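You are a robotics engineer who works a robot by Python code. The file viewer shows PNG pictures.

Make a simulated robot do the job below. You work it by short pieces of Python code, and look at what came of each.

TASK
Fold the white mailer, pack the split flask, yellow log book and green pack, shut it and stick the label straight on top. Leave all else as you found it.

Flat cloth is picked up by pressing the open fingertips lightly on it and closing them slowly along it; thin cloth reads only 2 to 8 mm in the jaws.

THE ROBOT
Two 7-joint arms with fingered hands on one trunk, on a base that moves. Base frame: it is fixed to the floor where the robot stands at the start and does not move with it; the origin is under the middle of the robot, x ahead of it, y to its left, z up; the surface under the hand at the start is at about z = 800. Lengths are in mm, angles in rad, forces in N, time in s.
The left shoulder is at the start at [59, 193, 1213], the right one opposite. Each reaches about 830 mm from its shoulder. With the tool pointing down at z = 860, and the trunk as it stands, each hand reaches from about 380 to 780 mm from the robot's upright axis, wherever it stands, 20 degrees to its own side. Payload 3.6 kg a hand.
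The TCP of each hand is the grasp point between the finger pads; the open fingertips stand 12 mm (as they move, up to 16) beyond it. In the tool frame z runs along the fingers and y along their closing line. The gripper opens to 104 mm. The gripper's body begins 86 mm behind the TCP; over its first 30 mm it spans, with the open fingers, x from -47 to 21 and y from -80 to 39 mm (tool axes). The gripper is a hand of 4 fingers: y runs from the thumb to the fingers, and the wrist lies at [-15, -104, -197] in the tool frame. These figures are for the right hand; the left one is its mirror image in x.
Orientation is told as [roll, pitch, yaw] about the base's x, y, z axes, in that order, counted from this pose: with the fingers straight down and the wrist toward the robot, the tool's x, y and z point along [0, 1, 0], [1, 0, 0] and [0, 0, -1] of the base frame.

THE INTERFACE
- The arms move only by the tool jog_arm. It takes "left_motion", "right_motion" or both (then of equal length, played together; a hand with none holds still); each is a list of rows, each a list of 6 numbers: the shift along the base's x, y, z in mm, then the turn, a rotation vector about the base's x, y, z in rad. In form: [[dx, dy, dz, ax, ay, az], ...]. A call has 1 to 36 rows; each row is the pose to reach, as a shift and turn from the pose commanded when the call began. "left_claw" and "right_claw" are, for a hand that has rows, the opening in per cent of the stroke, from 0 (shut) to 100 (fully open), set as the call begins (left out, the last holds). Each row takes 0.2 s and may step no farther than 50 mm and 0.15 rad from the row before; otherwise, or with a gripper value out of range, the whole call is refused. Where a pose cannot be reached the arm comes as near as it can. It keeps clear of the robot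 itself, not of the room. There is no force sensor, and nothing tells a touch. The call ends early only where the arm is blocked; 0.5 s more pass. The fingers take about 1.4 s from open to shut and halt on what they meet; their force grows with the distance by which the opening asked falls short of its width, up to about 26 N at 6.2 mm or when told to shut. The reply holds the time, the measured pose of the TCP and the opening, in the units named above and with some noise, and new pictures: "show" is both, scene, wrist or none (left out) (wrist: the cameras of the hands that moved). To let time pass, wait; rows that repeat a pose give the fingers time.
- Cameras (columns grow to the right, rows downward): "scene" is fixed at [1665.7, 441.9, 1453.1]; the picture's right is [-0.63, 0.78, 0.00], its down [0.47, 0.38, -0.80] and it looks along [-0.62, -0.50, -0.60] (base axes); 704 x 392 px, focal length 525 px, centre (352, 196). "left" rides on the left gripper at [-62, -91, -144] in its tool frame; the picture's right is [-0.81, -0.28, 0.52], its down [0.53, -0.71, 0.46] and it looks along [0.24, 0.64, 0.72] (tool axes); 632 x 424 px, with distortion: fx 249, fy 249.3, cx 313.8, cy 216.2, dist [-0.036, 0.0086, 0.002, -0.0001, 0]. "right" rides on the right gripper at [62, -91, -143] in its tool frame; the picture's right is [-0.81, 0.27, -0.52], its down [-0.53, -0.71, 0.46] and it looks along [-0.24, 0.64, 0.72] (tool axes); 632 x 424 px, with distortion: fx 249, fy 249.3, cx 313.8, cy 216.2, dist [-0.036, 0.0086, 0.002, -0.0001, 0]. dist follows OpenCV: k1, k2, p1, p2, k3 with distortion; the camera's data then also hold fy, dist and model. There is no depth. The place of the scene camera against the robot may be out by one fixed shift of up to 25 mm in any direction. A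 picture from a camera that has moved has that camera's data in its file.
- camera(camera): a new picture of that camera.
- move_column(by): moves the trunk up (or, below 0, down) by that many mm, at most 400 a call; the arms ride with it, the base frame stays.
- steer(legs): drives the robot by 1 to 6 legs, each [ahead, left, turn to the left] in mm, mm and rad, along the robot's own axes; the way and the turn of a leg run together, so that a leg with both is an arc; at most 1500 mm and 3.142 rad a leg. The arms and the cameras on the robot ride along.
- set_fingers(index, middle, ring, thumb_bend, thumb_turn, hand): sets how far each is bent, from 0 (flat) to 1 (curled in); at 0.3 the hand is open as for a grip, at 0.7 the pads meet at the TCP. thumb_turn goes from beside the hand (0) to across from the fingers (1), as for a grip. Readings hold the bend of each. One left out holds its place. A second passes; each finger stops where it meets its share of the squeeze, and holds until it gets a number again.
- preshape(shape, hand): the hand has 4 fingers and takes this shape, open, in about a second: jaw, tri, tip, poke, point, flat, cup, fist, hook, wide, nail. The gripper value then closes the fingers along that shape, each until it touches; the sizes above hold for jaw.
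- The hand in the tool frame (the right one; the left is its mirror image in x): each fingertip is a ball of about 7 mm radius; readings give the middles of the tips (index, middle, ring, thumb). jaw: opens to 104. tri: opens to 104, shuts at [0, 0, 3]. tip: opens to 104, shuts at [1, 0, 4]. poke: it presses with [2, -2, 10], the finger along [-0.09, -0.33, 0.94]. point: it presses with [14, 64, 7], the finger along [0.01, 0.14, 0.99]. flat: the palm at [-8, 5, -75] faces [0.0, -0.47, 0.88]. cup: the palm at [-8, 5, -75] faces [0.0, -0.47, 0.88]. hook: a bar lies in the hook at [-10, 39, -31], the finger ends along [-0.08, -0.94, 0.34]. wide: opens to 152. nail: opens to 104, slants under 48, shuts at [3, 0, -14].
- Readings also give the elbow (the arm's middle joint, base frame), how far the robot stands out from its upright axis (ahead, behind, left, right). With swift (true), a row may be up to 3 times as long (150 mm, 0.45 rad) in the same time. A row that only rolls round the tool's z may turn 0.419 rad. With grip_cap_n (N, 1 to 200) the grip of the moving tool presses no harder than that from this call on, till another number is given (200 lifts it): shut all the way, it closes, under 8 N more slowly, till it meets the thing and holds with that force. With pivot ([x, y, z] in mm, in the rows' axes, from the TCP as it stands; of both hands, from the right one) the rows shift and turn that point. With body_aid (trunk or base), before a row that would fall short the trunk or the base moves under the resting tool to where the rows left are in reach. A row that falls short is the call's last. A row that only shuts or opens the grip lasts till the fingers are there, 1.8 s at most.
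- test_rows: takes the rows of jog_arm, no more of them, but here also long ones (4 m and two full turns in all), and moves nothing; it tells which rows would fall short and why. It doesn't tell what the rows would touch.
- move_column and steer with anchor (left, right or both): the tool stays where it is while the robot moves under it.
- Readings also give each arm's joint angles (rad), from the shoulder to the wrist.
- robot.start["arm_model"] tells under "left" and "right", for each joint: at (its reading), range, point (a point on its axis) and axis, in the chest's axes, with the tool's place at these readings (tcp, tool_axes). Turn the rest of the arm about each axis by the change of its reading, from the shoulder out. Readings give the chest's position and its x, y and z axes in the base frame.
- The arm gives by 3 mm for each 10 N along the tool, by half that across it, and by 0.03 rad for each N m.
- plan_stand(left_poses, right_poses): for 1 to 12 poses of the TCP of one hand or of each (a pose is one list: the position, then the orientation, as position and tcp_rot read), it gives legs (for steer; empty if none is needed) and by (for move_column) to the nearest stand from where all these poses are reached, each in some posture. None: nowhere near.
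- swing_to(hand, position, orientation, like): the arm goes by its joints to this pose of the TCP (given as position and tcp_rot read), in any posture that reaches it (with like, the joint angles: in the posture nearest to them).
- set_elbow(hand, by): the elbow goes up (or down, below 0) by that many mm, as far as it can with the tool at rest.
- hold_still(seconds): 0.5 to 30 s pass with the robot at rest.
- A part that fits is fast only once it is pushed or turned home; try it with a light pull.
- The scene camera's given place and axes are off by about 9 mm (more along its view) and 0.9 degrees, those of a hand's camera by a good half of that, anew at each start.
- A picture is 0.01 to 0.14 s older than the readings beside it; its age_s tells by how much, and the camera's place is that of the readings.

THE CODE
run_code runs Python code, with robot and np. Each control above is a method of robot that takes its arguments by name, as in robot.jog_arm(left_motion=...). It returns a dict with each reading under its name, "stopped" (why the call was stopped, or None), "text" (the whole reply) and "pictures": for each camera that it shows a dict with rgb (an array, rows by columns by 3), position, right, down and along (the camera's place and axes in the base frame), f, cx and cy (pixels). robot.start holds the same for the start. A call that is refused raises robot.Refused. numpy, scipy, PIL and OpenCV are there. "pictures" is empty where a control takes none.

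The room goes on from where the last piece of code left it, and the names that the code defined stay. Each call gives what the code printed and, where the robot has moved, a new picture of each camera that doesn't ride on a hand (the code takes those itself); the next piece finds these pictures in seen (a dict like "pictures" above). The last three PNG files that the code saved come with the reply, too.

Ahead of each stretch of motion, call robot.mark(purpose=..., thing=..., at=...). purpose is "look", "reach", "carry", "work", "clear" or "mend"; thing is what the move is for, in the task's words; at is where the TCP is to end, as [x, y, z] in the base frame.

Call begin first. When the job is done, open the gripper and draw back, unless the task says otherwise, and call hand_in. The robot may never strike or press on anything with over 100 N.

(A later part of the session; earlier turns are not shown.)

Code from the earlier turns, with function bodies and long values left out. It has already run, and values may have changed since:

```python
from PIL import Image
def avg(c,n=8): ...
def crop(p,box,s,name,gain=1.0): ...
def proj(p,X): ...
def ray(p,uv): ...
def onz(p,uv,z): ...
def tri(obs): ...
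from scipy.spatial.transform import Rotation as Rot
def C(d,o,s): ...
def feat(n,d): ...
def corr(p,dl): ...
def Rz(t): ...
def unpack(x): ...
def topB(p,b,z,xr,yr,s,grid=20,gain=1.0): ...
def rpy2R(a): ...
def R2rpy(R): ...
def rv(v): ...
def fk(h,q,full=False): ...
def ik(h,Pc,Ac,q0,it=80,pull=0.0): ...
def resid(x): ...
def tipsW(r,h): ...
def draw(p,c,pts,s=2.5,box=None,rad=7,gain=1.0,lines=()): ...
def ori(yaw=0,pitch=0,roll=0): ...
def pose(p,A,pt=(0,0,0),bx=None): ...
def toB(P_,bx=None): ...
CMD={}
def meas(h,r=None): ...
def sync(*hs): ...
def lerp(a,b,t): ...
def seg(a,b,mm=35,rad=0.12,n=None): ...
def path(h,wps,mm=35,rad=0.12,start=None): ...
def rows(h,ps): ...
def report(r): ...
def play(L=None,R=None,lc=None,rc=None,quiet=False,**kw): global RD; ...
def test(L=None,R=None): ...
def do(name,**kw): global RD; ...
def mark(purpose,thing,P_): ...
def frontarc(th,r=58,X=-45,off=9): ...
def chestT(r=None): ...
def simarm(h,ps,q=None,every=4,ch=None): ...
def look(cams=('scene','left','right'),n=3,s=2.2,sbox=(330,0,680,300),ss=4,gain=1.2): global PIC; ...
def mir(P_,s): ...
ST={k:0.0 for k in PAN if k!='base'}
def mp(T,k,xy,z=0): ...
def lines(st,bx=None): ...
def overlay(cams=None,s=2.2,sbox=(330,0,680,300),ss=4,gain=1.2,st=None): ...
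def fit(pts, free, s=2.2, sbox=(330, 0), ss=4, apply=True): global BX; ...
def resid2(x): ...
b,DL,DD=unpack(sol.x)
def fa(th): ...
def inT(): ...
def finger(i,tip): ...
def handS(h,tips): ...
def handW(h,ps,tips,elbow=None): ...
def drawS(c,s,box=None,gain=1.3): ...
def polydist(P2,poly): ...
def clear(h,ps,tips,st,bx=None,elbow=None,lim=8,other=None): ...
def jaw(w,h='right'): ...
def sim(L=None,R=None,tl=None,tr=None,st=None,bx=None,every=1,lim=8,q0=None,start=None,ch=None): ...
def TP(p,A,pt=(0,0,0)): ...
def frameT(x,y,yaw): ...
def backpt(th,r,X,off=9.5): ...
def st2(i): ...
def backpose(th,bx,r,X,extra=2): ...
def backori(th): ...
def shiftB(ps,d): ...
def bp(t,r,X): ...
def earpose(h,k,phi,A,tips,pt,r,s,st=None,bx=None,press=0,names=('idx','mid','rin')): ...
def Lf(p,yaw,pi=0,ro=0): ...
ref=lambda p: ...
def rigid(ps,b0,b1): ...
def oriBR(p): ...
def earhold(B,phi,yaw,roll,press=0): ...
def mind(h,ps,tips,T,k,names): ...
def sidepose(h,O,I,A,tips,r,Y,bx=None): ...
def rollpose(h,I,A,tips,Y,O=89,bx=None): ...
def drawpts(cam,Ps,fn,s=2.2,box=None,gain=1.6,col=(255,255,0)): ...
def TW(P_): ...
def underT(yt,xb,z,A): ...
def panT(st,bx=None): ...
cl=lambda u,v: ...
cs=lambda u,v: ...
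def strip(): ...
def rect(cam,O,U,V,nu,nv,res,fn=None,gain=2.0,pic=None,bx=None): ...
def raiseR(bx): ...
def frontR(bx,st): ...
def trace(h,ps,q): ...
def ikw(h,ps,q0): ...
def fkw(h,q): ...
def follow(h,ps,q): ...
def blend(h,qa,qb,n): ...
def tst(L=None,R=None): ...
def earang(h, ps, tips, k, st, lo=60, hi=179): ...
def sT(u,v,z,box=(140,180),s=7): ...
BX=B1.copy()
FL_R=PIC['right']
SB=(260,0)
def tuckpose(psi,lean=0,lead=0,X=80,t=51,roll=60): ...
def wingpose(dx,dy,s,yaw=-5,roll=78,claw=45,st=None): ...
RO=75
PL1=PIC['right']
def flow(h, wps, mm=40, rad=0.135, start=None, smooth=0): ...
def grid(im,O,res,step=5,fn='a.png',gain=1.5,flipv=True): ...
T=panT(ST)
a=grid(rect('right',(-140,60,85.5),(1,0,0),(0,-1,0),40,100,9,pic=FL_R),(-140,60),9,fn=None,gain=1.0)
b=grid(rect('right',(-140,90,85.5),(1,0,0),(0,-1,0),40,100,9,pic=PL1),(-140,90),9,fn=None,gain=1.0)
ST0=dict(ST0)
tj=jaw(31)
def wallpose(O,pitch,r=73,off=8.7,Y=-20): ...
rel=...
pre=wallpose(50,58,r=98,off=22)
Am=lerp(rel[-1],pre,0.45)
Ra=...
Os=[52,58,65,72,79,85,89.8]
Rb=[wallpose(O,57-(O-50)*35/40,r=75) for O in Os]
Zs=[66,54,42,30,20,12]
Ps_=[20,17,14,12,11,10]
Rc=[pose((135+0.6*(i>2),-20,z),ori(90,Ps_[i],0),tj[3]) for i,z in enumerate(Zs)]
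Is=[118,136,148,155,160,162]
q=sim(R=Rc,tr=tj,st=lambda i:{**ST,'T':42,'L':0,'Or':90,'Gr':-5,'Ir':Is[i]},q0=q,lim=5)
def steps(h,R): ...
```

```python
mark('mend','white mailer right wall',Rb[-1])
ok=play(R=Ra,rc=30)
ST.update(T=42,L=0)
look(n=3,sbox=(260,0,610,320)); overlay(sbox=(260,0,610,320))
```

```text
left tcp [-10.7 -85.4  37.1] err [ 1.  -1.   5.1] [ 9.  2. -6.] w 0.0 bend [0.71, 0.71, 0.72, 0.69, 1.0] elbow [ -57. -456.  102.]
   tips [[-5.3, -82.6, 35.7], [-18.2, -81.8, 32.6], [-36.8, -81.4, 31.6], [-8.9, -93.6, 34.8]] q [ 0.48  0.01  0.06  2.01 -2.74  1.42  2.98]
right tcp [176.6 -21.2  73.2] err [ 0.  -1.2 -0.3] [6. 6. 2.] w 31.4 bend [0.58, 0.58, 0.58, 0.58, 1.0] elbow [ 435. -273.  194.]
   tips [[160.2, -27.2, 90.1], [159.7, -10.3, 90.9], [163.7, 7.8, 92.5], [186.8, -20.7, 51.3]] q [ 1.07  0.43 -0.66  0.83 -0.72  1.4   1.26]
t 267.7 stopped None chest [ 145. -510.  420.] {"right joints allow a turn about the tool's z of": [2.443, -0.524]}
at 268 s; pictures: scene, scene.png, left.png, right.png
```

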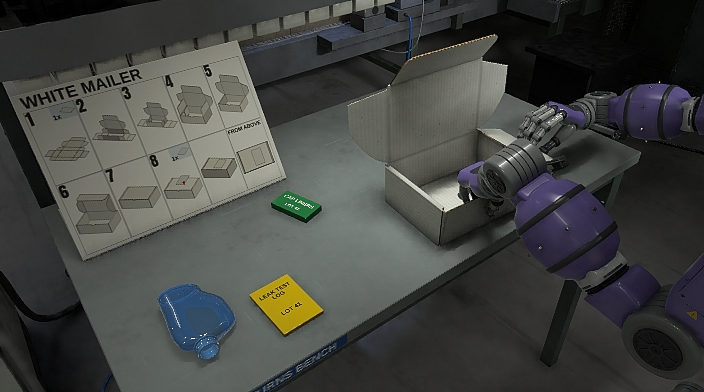

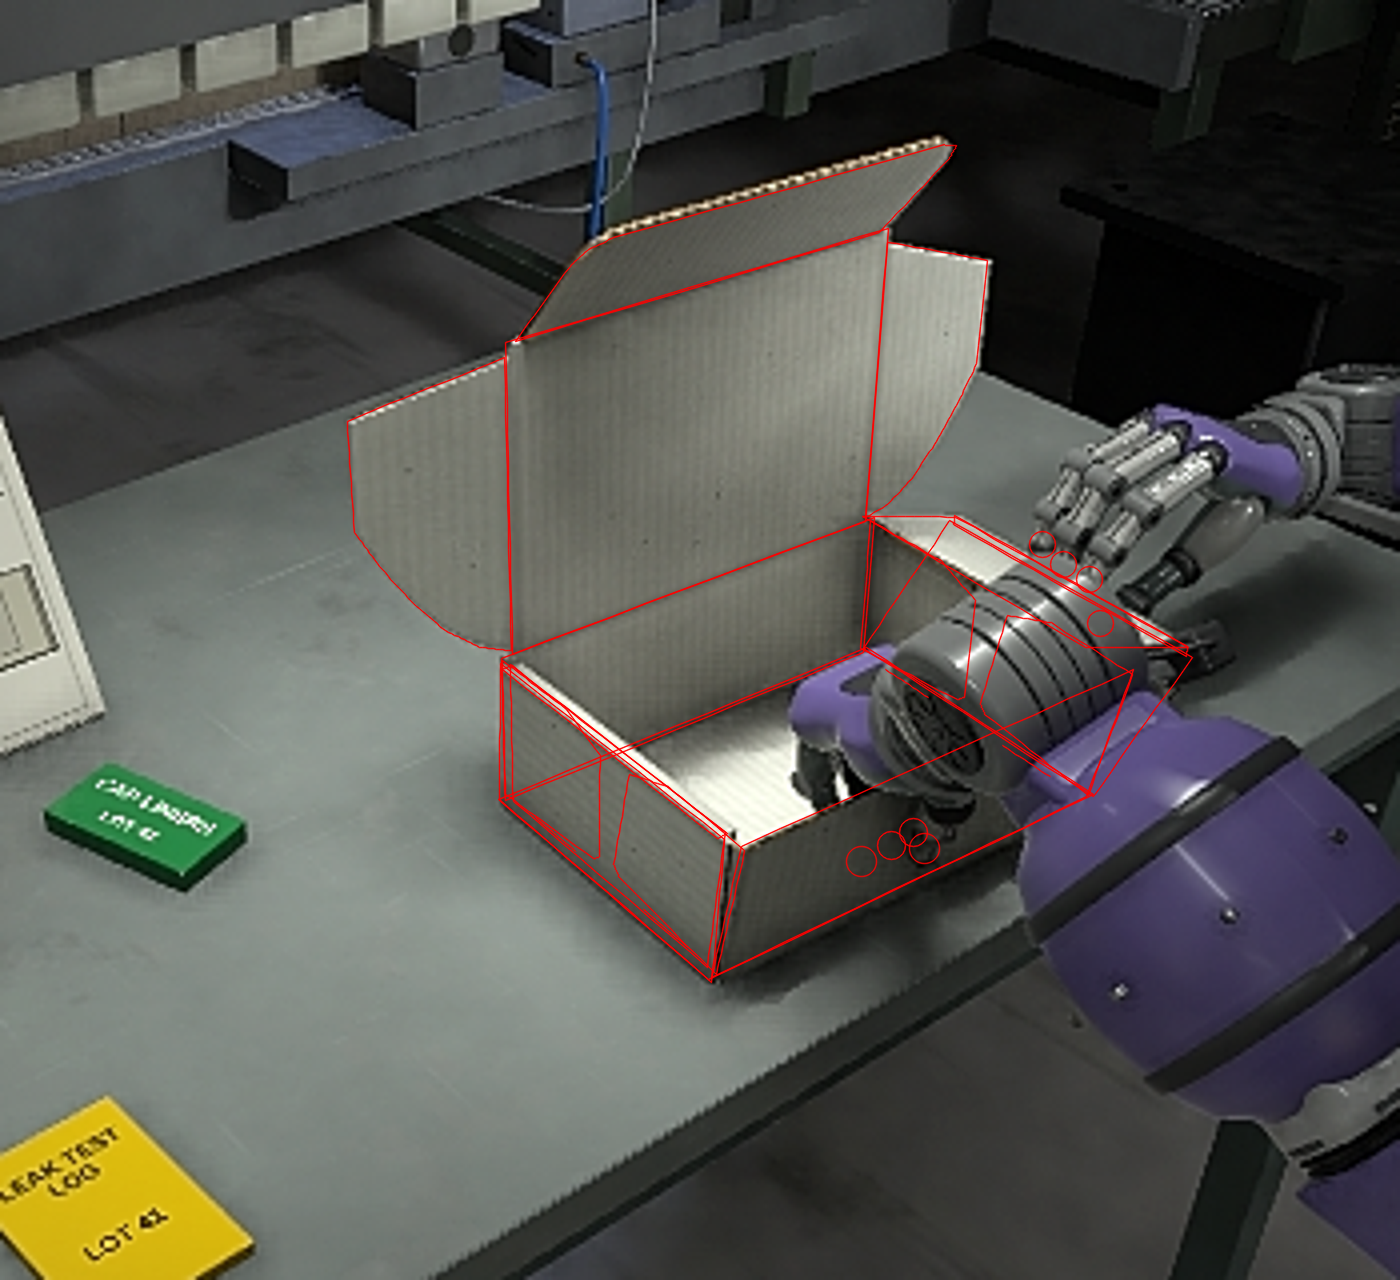

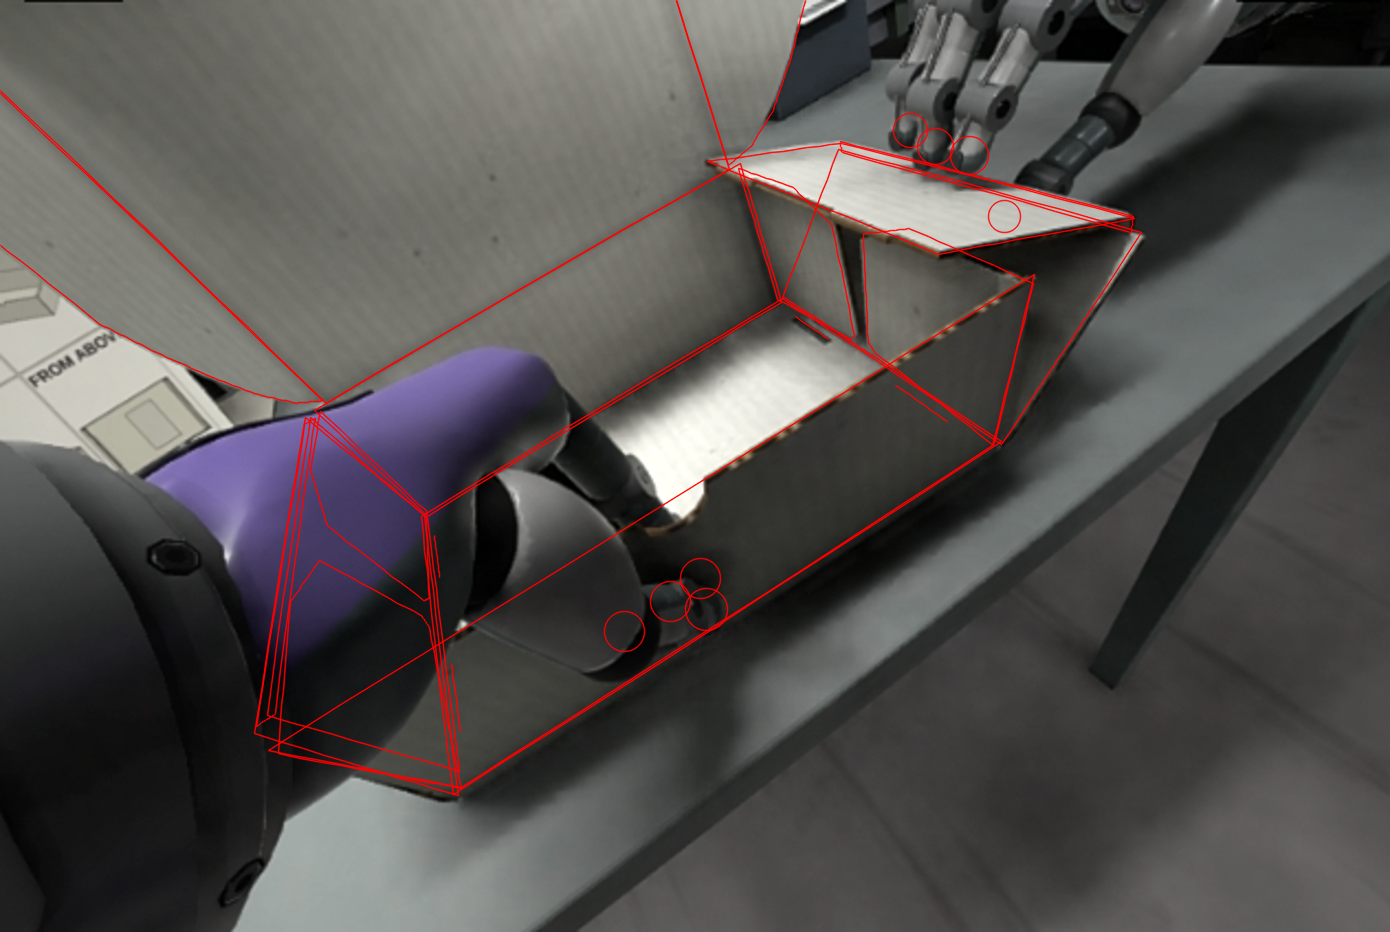

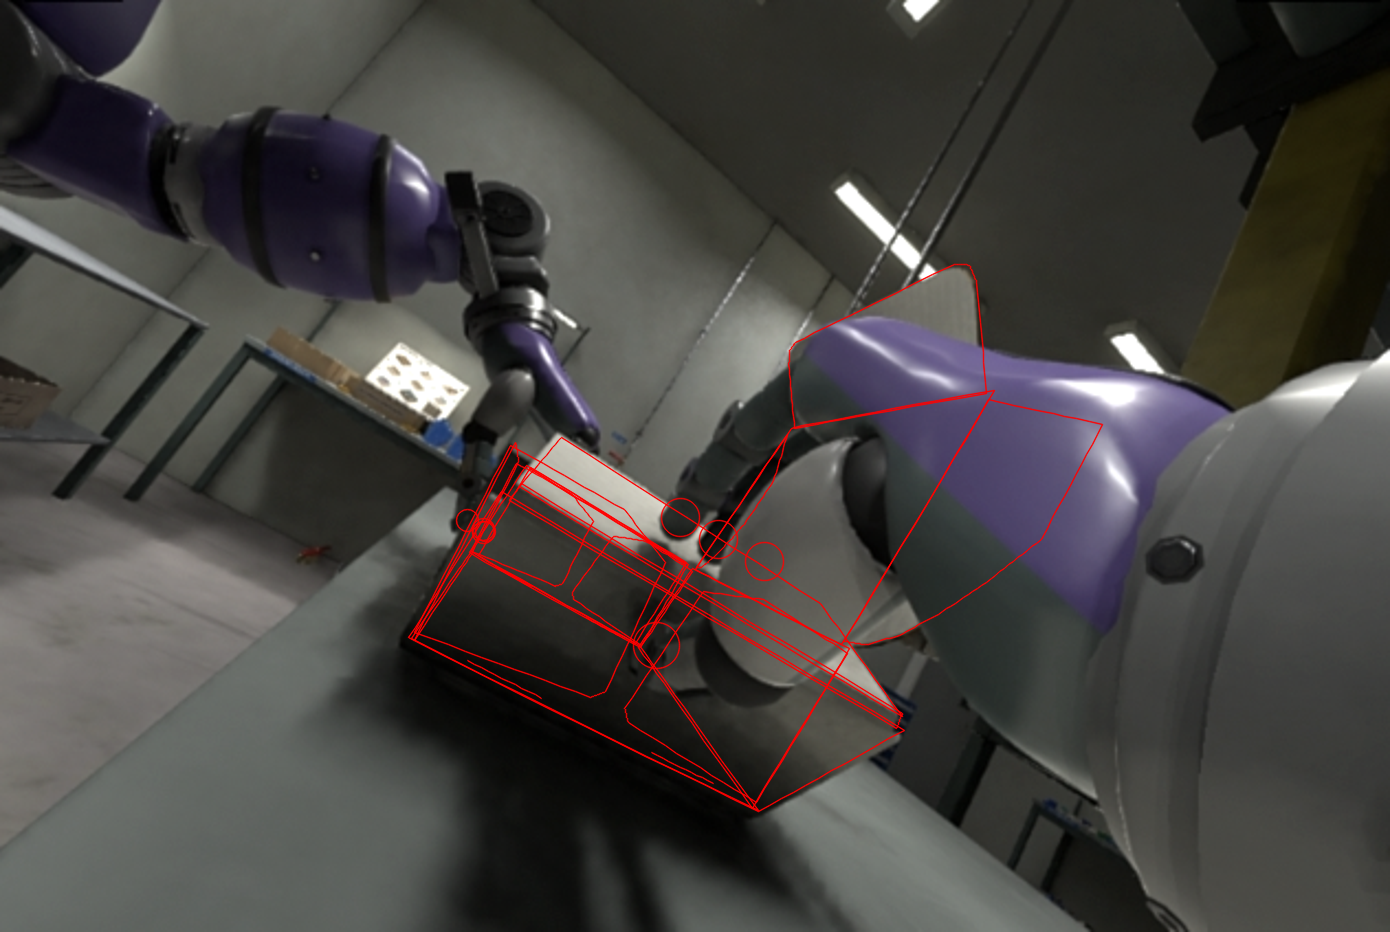

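```python
mark('mend','white mailer right wall',Rc[1])
ok=play(R=Rb+Rc[:2])
ST.update(Or=90,Ir=136,Gr=-5,T=41)
look(('left','right'),n=3,sbox=(260,0,610,320)); overlay(sbox=(260,0,610,320)); crop(PIC['left'],(310,30,540,215),6,'b.png',1.7)
```

```text
left tcp [-11.3 -85.4  36.9] err [ 0.5 -1.1  4.9] [ 9.  4. -2.] w 0.0 bend [0.7, 0.71, 0.72, 0.69, 1.0] elbow [ -57. -456.  102.]
   tips [[-2.4, -82.1, 35.0], [-21.5, -80.9, 31.4], [-37.4, -81.6, 31.4], [-9.4, -93.6, 34.6]] q [ 0.48  0.01  0.06  2.01 -2.74  1.42  2.98]
right tcp [114.5 -22.1  66.7] err [ 0.6 -2.1  1. ] [-0.  6.  3.] w 30.2 bend [0.58, 0.58, 0.58, 0.59, 1.0] elbow [ 450. -232.  253.]
   tips [[91.1, -28.0, 69.2], [90.3, -11.1, 69.3], [92.4, 7.0, 73.2], [134.9, -21.8, 56.6]] q [ 1.35  0.52 -1.11  1.32 -1.31  0.95  2.03]
t 269.9 stopped None chest [ 145. -510.  420.] {"right joints allow a turn about the tool's z of": [0.524, -1.396]}
at 270 s; pictures: scene, left.png, right.png, b.png
```

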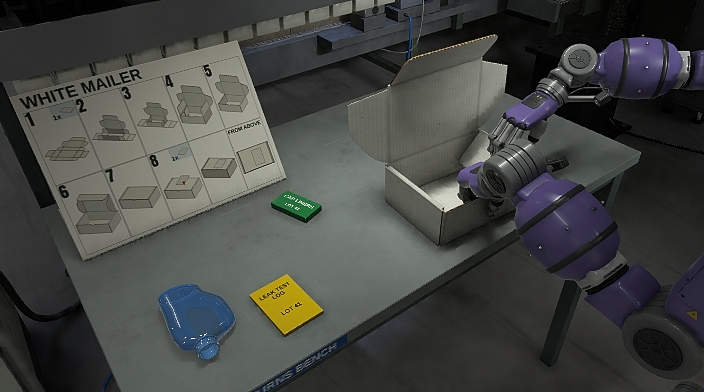

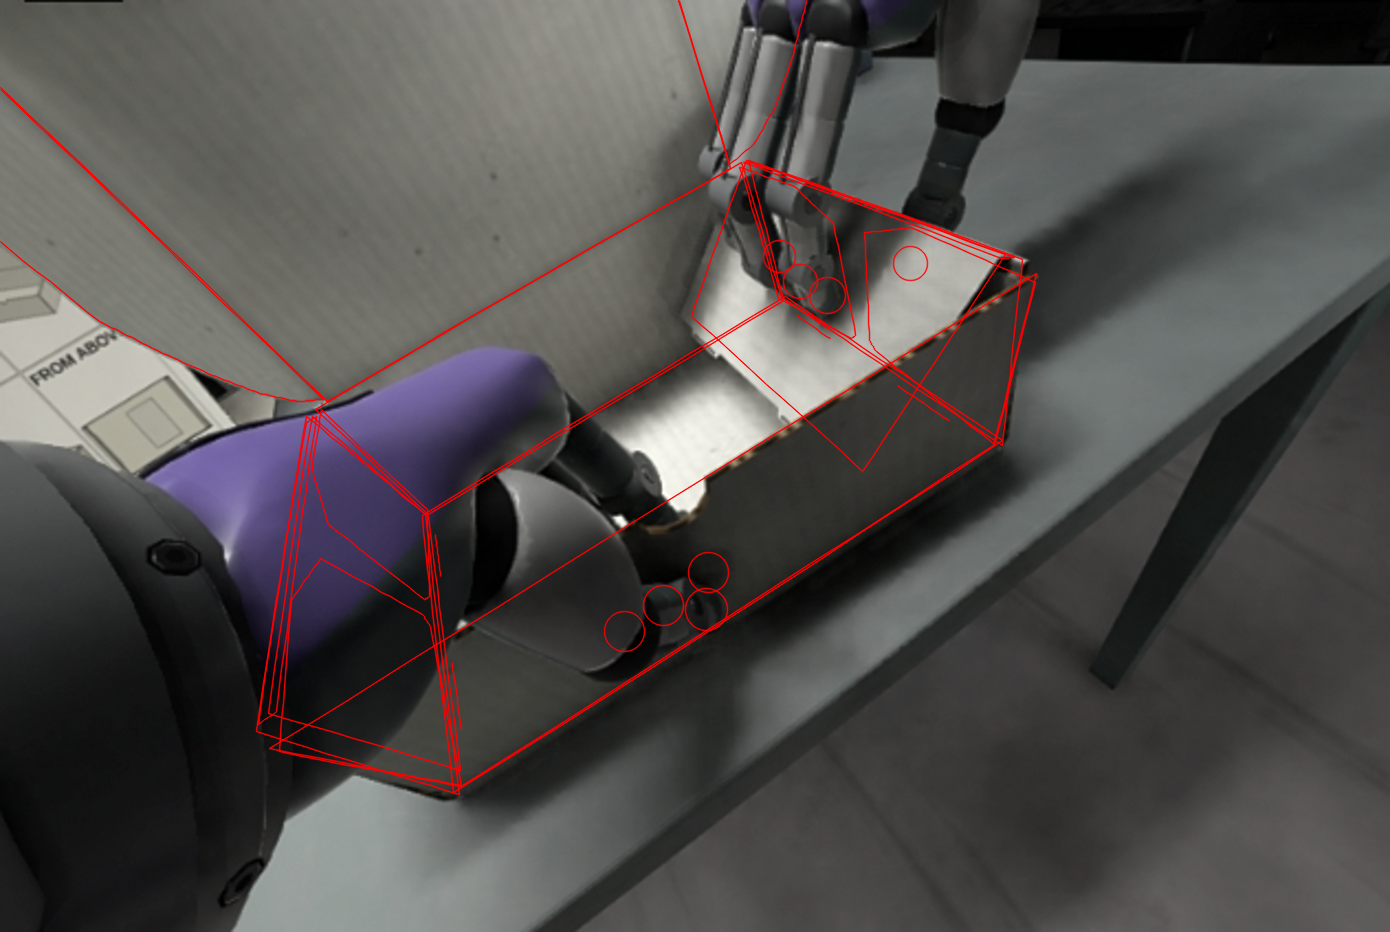

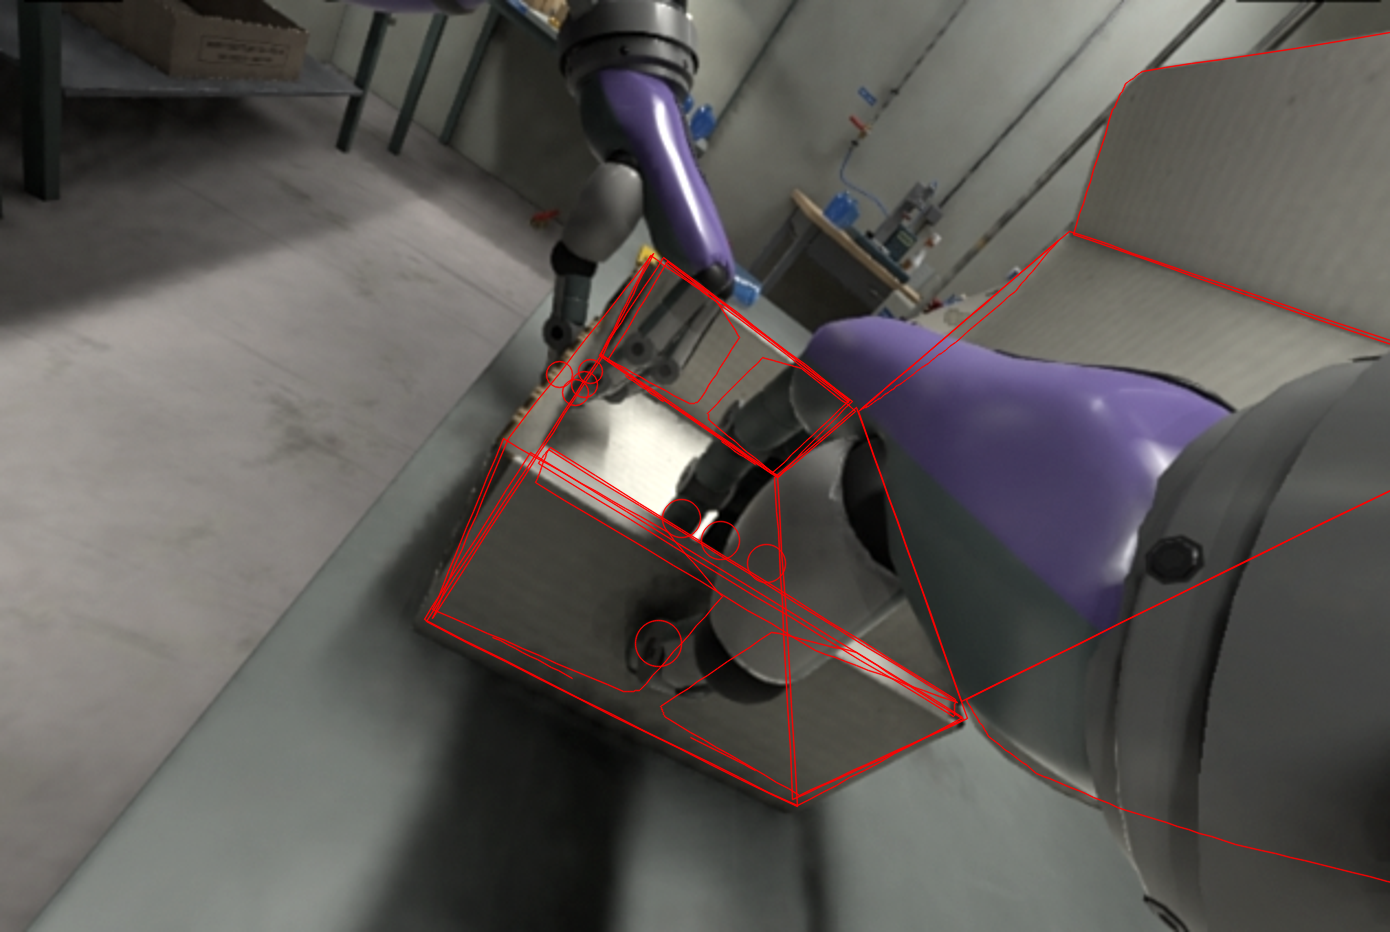

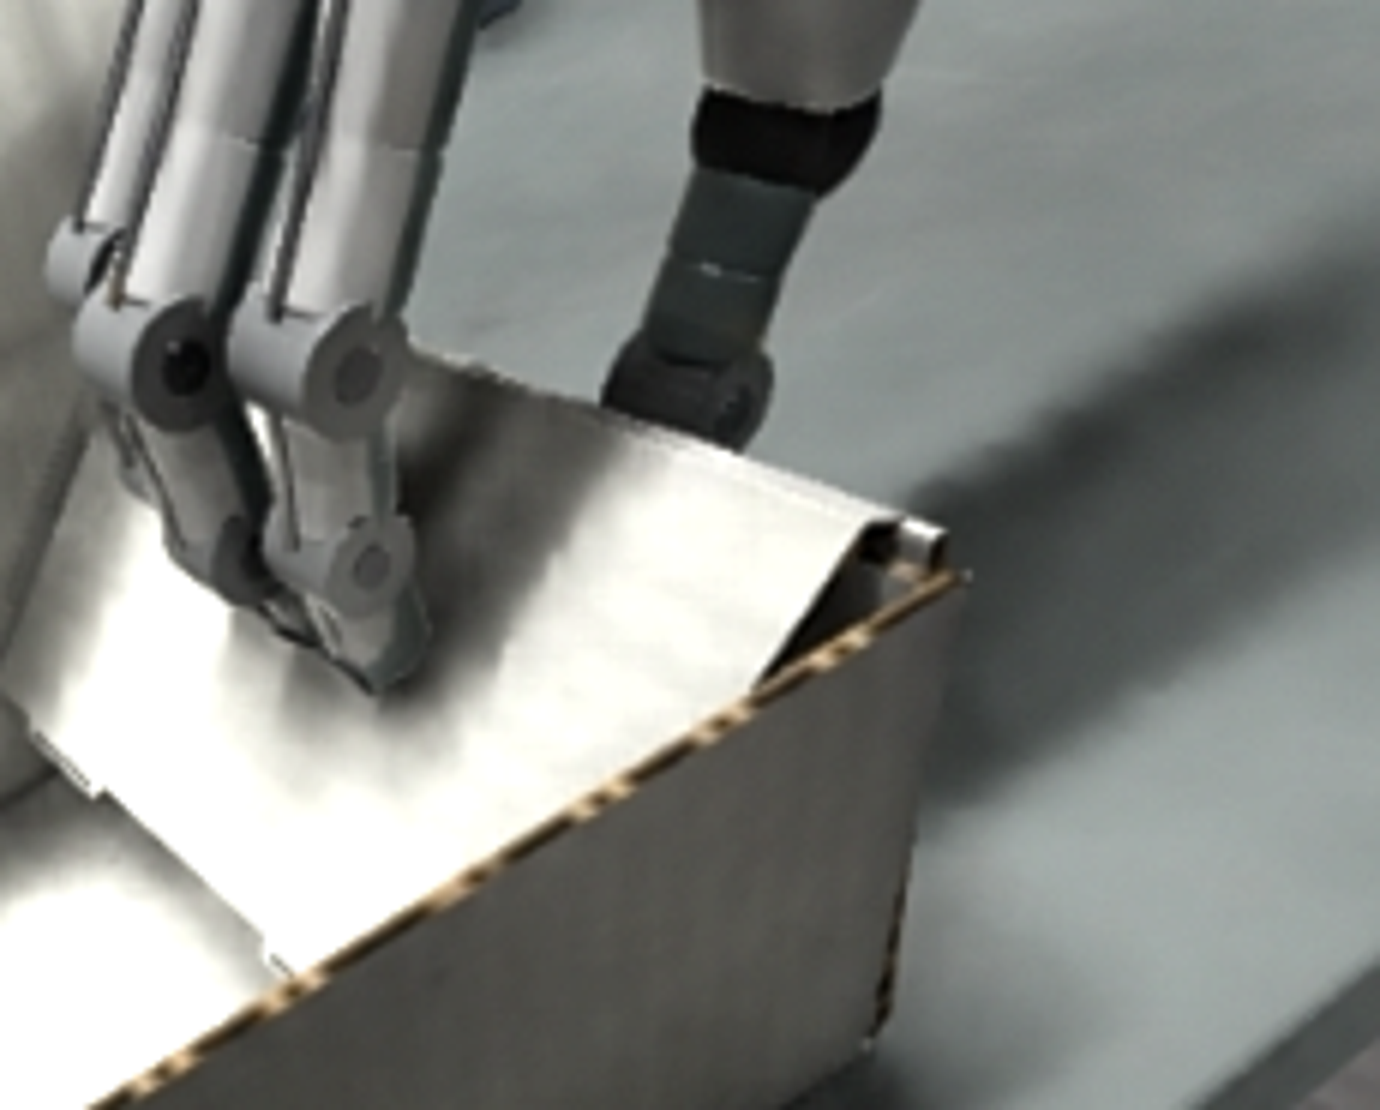

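```python
mark('mend','white mailer right wall',Rc[-1])
ok=play(R=Rc[2:])
if ok:
    do('set_fingers',index=0.86,middle=0.86,ring=0.86,thumb_bend=0.78,hand='right')
ST.update(Or=90,Ir=180,Gr=0)
look(('left','right'),n=6,sbox=(260,0,610,320))
crop(PIC['left'],(310,50,500,215),7,'b.png',1.7)
rect('left',(105,-80,100),(1,0,0),(0,0,-1),35,35,20,'a.png',1.8)
grid(rect('left',(95,95,2.4),(1,0,0),(0,-1,0),40,100,9),(95,95),9,fn='c.png',gain=2.0);
```

```text
left tcp [-11.5 -84.7  37.9] err [ 0.3 -0.3  5.9] [10.  4. -5.] w 0.0 bend [0.7, 0.72, 0.72, 0.69, 1.0] elbow [ -57. -456.  102.]
   tips [[-3.0, -82.5, 36.8], [-21.4, -79.9, 32.3], [-37.6, -80.8, 32.4], [-9.6, -92.9, 35.6]] q [ 0.48  0.01  0.06  2.01 -2.74  1.42  2.98]
right tcp [113.  -22.5  21.2] err [-0.3 -2.5  0.2] [ 4. -1.  2.] w 33.0 bend [0.59, 0.58, 0.58, 0.57, 1.0] elbow [ 430. -229.  249.]
   tips [[90.9, -28.4, 22.1], [89.7, -10.9, 20.7], [90.2, 6.5, 24.9], [134.4, -22.2, 13.8]] q [ 1.36  0.46 -1.2   1.23 -1.41  0.94  2.06]
t 271.2 stopped None chest [ 145. -510.  420.] {"right joints allow a turn about the tool's z of": [0.524, -0.873]}
left tcp [-12.6 -85.3  38.3] err [-0.8 -1.   6.3] [ 7.  4. -3.] w 0.0 bend [0.7, 0.71, 0.72, 0.69, 1.0] elbow [ -57. -456.  102.]
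   tips [[-4.3, -80.7, 36.5], [-23.4, -81.1, 32.6], [-38.7, -81.5, 32.8], [-10.7, -93.6, 36.0]] q [ 0.48  0.01  0.06  2.01 -2.74  1.42  2.98]
right tcp [113.7 -21.5  20.5] err [ 0.4 -1.5 -0.5] [  1. -10.  10.] w 19.6 bend [0.63, 0.73, 0.73, 0.68, 1.0] elbow [ 431. -223.  248.]
   tips [[99.1, -28.6, 19.0], [112.8, -14.1, 24.6], [112.3, 8.4, 27.0], [130.4, -20.1, 13.5]] q [ 1.36  0.45 -1.2   1.23 -1.41  0.95  2.06]
t 272.5 stopped None chest [ 145. -509.  420.] {}
at 272 s; pictures: scene, b.png, a.png, c.png
```

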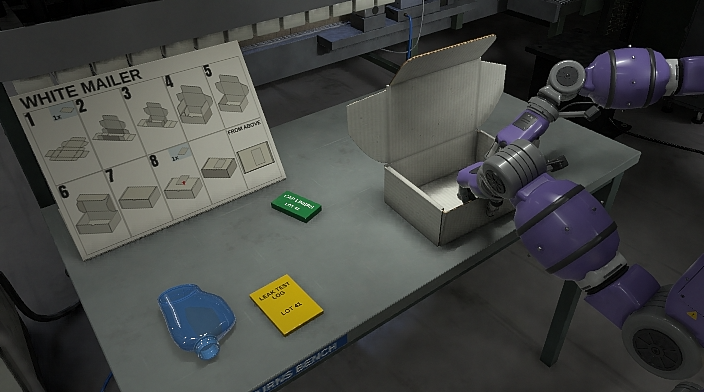

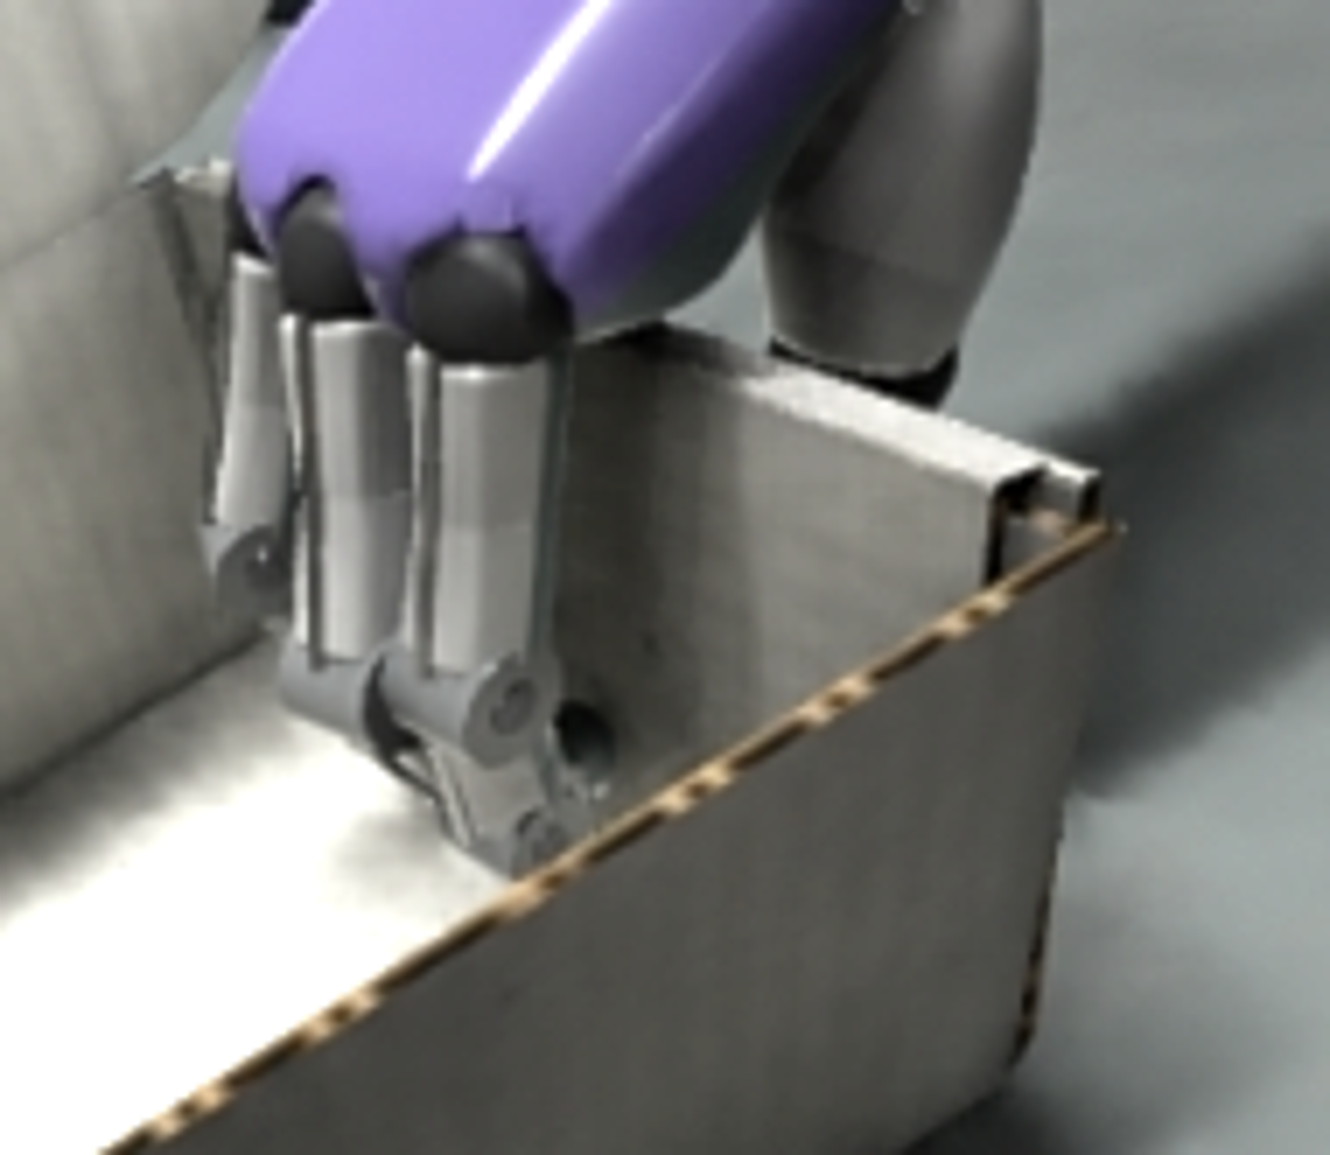

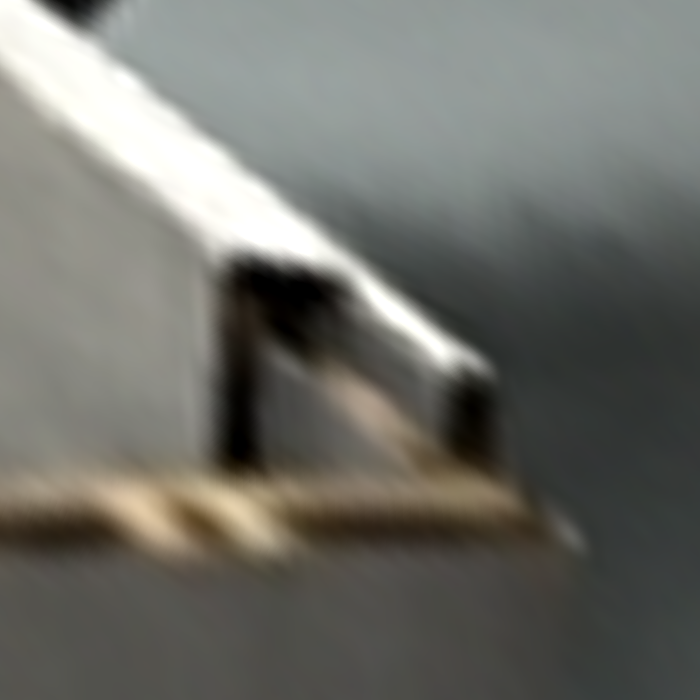

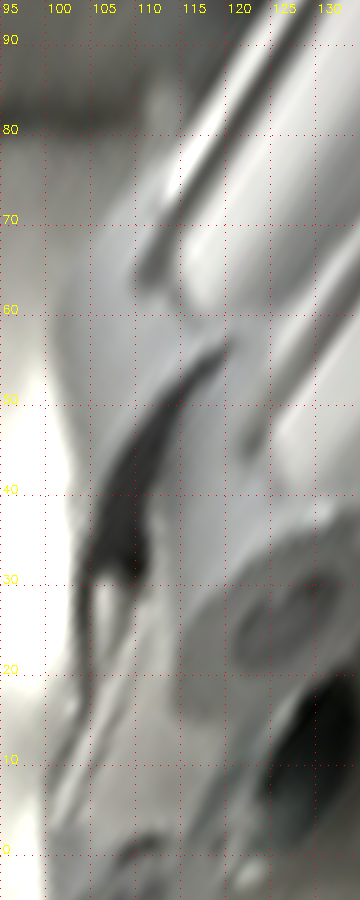

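```python
a0=rect('left',(105,-80,100),(1,0,0),(0,0,-1),35,35,20,None)
dn=shiftB(CMD['right'],(0,0,-5))
mark('work','white mailer right wall',dn)
play(R=[shiftB(CMD['right'],(0,0,-2.5)),dn])
look(('left','right'),n=8,sbox=(260,0,610,320))
a1=rect('left',(105,-80,100),(1,0,0),(0,0,-1),35,35,20,None)
Image.fromarray((np.hstack([a0,a1])*1.8).clip(0,255).astype(np.uint8)).save('a.png')
crop(PIC['right'],(215,140,350,300),8,'b.png',1.2)
```

```text
left tcp [-12.1 -86.7  38.4] err [-0.3 -2.3  6.4] [ 8.  5. -8.] w 0.0 bend [0.71, 0.71, 0.72, 0.69, 1.0] elbow [ -56. -457.  104.]
   tips [[-6.5, -83.2, 36.0], [-23.0, -82.4, 32.7], [-38.2, -82.7, 33.0], [-11.4, -94.9, 36.0]] q [ 0.48  0.01  0.06  2.01 -2.74  1.42  2.98]
right tcp [113.5 -23.2  20.4] err [ 0.2 -3.2  4.4] [ 1. -8. 12.] w 19.6 bend [0.63, 0.74, 0.73, 0.66, 1.0] elbow [ 429. -226.  250.]
   tips [[98.9, -30.2, 18.9], [112.6, -15.8, 24.5], [111.8, 6.8, 27.0], [130.2, -23.0, 13.3]] q [ 1.36  0.45 -1.2   1.21 -1.41  0.95  2.05]
t 273.2 stopped None chest [ 145. -509.  421.] {"right joints allow a turn about the tool's z of": [0.524, -0.873]}
at 273 s; pictures: scene, right.png, a.png, b.png
```

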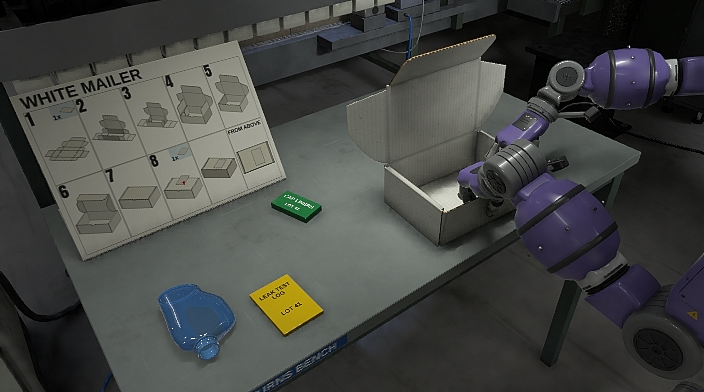

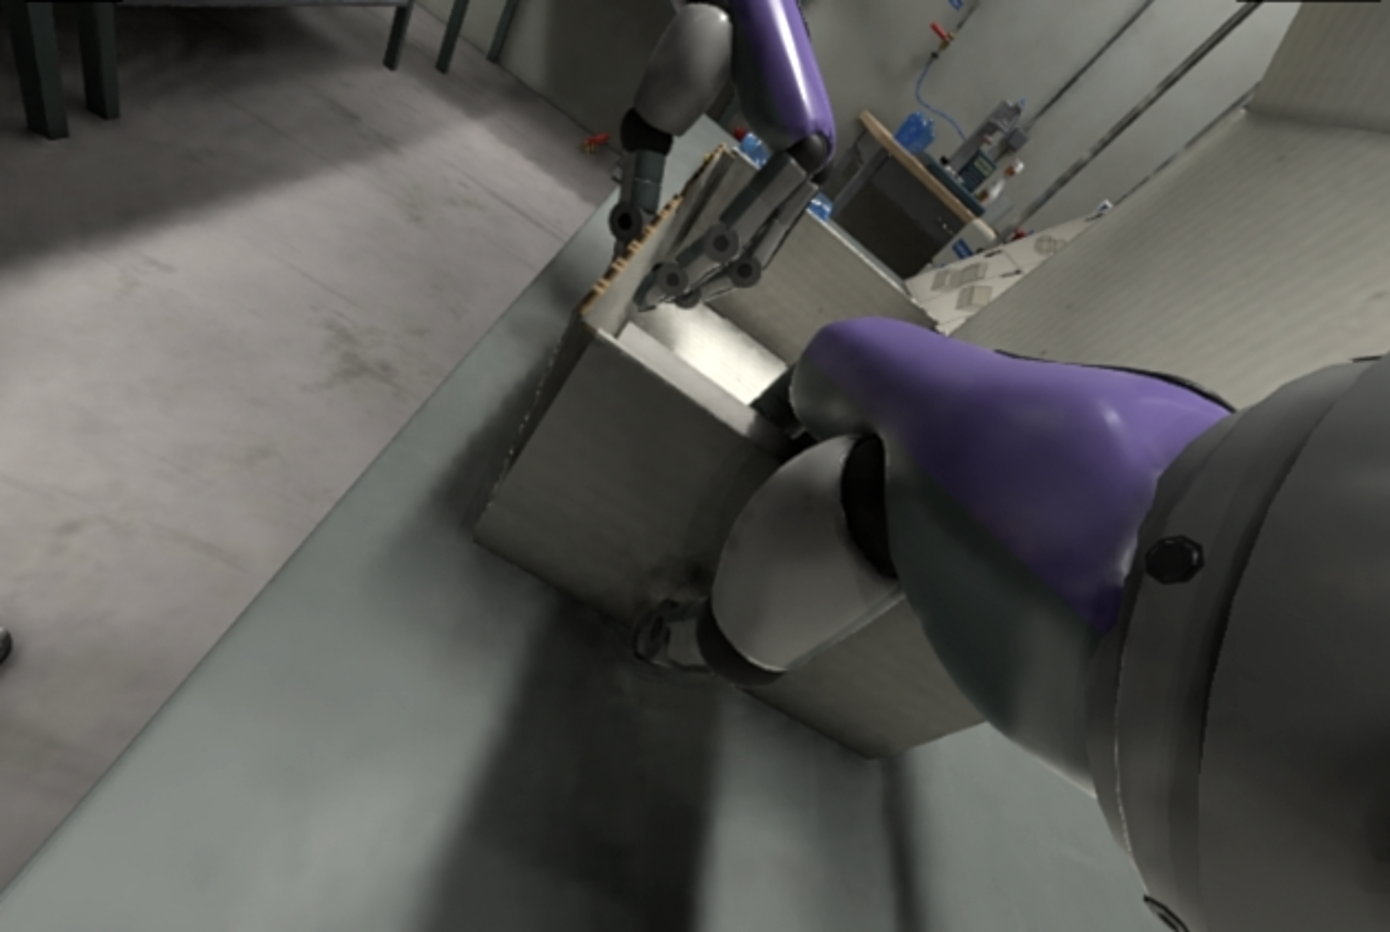

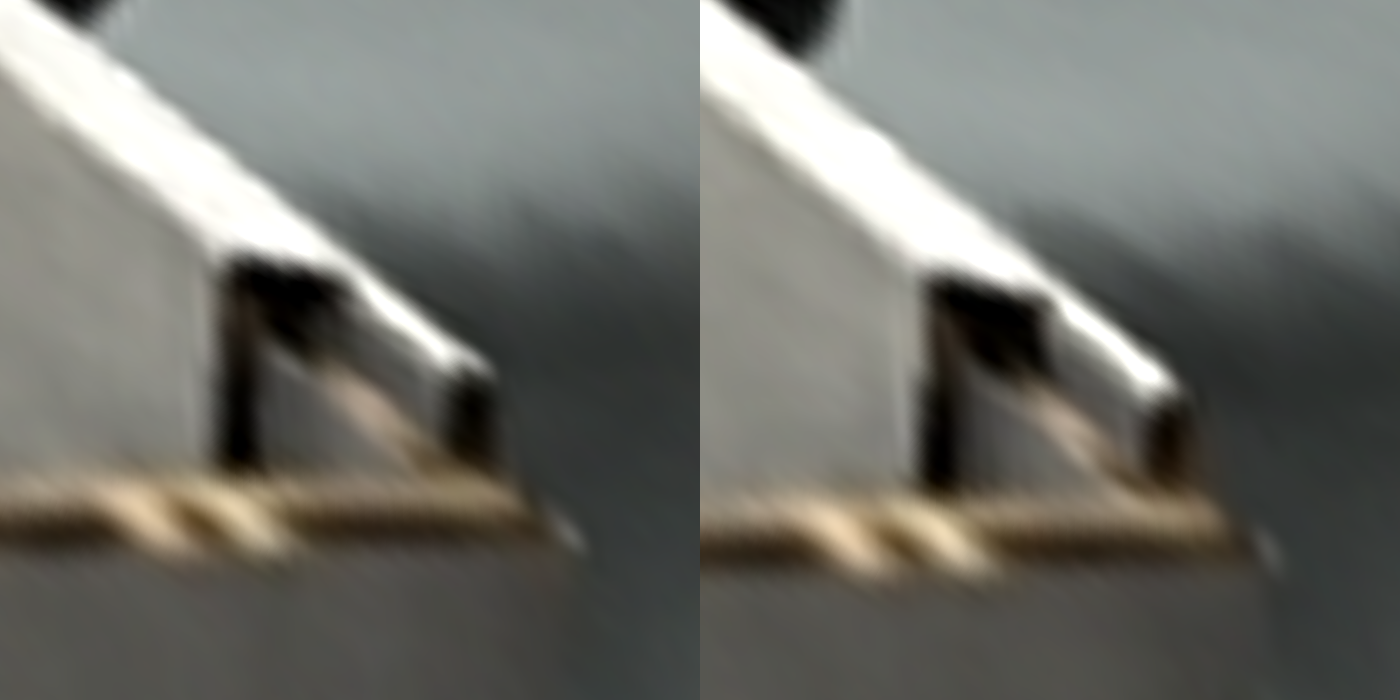

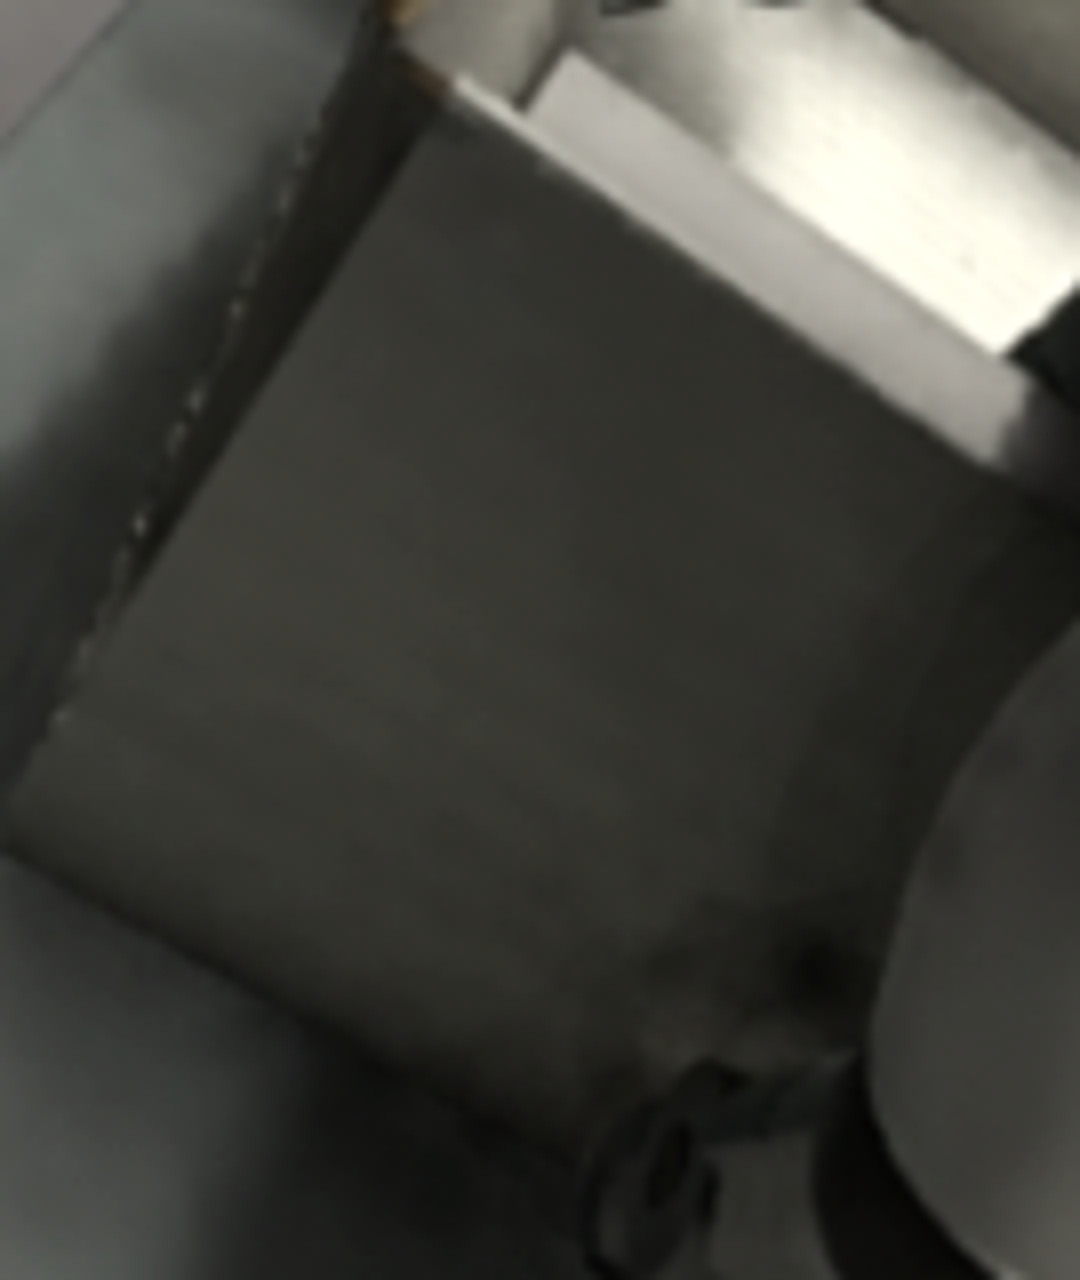

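```python
def turnB(ps,rvec,pt):
    D=Rz(BX[3])@rv(np.radians(rvec))@Rz(BX[3]).T; c=Rz(BX[3])@np.array(pt,float)+BX[:3]
    return (D@(ps[0]-c)+c,D@ps[1])
b=turnB(CMD['right'],(0,3,0),(120,-15,18))
print((Rz(BX[3]).T@b[1])[:,2].round(3))
R=[shiftB(lerp(CMD['right'],b,0.5),(0,0,-3)),shiftB(b,(0,0,-6)),shiftB(b,(0,0,-9))]
mark('work','white mailer right wall',R[-1])
play(R=R)
look(('left','right'),n=8,sbox=(260,0,610,320))
a2=rect('left',(105,-80,100),(1,0,0),(0,0,-1),35,35,20,None)
Image.fromarray((np.hstack([a1,a2])*1.8).clip(0,255).astype(np.uint8)).save('a.png')
crop(PIC['left'],(310,50,500,215),7,'b.png',1.7)
```

```text
[-0.23  0.   -0.97]
left tcp [-12.3 -86.6  38.4] err [-0.6 -2.3  6.4] [11.  7. -5.] w 0.0 bend [0.71, 0.71, 0.72, 0.69, 1.0] elbow [ -61. -454.  108.]
   tips [[-6.4, -82.4, 36.1], [-22.3, -82.4, 32.8], [-38.4, -82.7, 33.0], [-11.6, -94.8, 36.0]] q [ 0.48  0.01  0.06  2.01 -2.74  1.42  2.98]
right tcp [112.5 -20.3  16.6] err [-0.7 -0.3  9.2] [ 7. -6. 13.] w 20.9 bend [0.63, 0.74, 0.73, 0.66, 1.0] elbow [ 426. -229.  239.]
   tips [[97.8, -27.4, 15.9], [112.2, -12.4, 22.6], [111.4, 10.1, 24.7], [131.7, -20.0, 8.6]] q [ 1.33  0.45 -1.16  1.19 -1.36  0.94  1.97]
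t 274.2 stopped None chest [ 145. -510.  421.] {"right joints allow a turn about the tool's z of": [0.524, -0.873]}
at 274 s; pictures: scene, right.png, a.png, b.png
```

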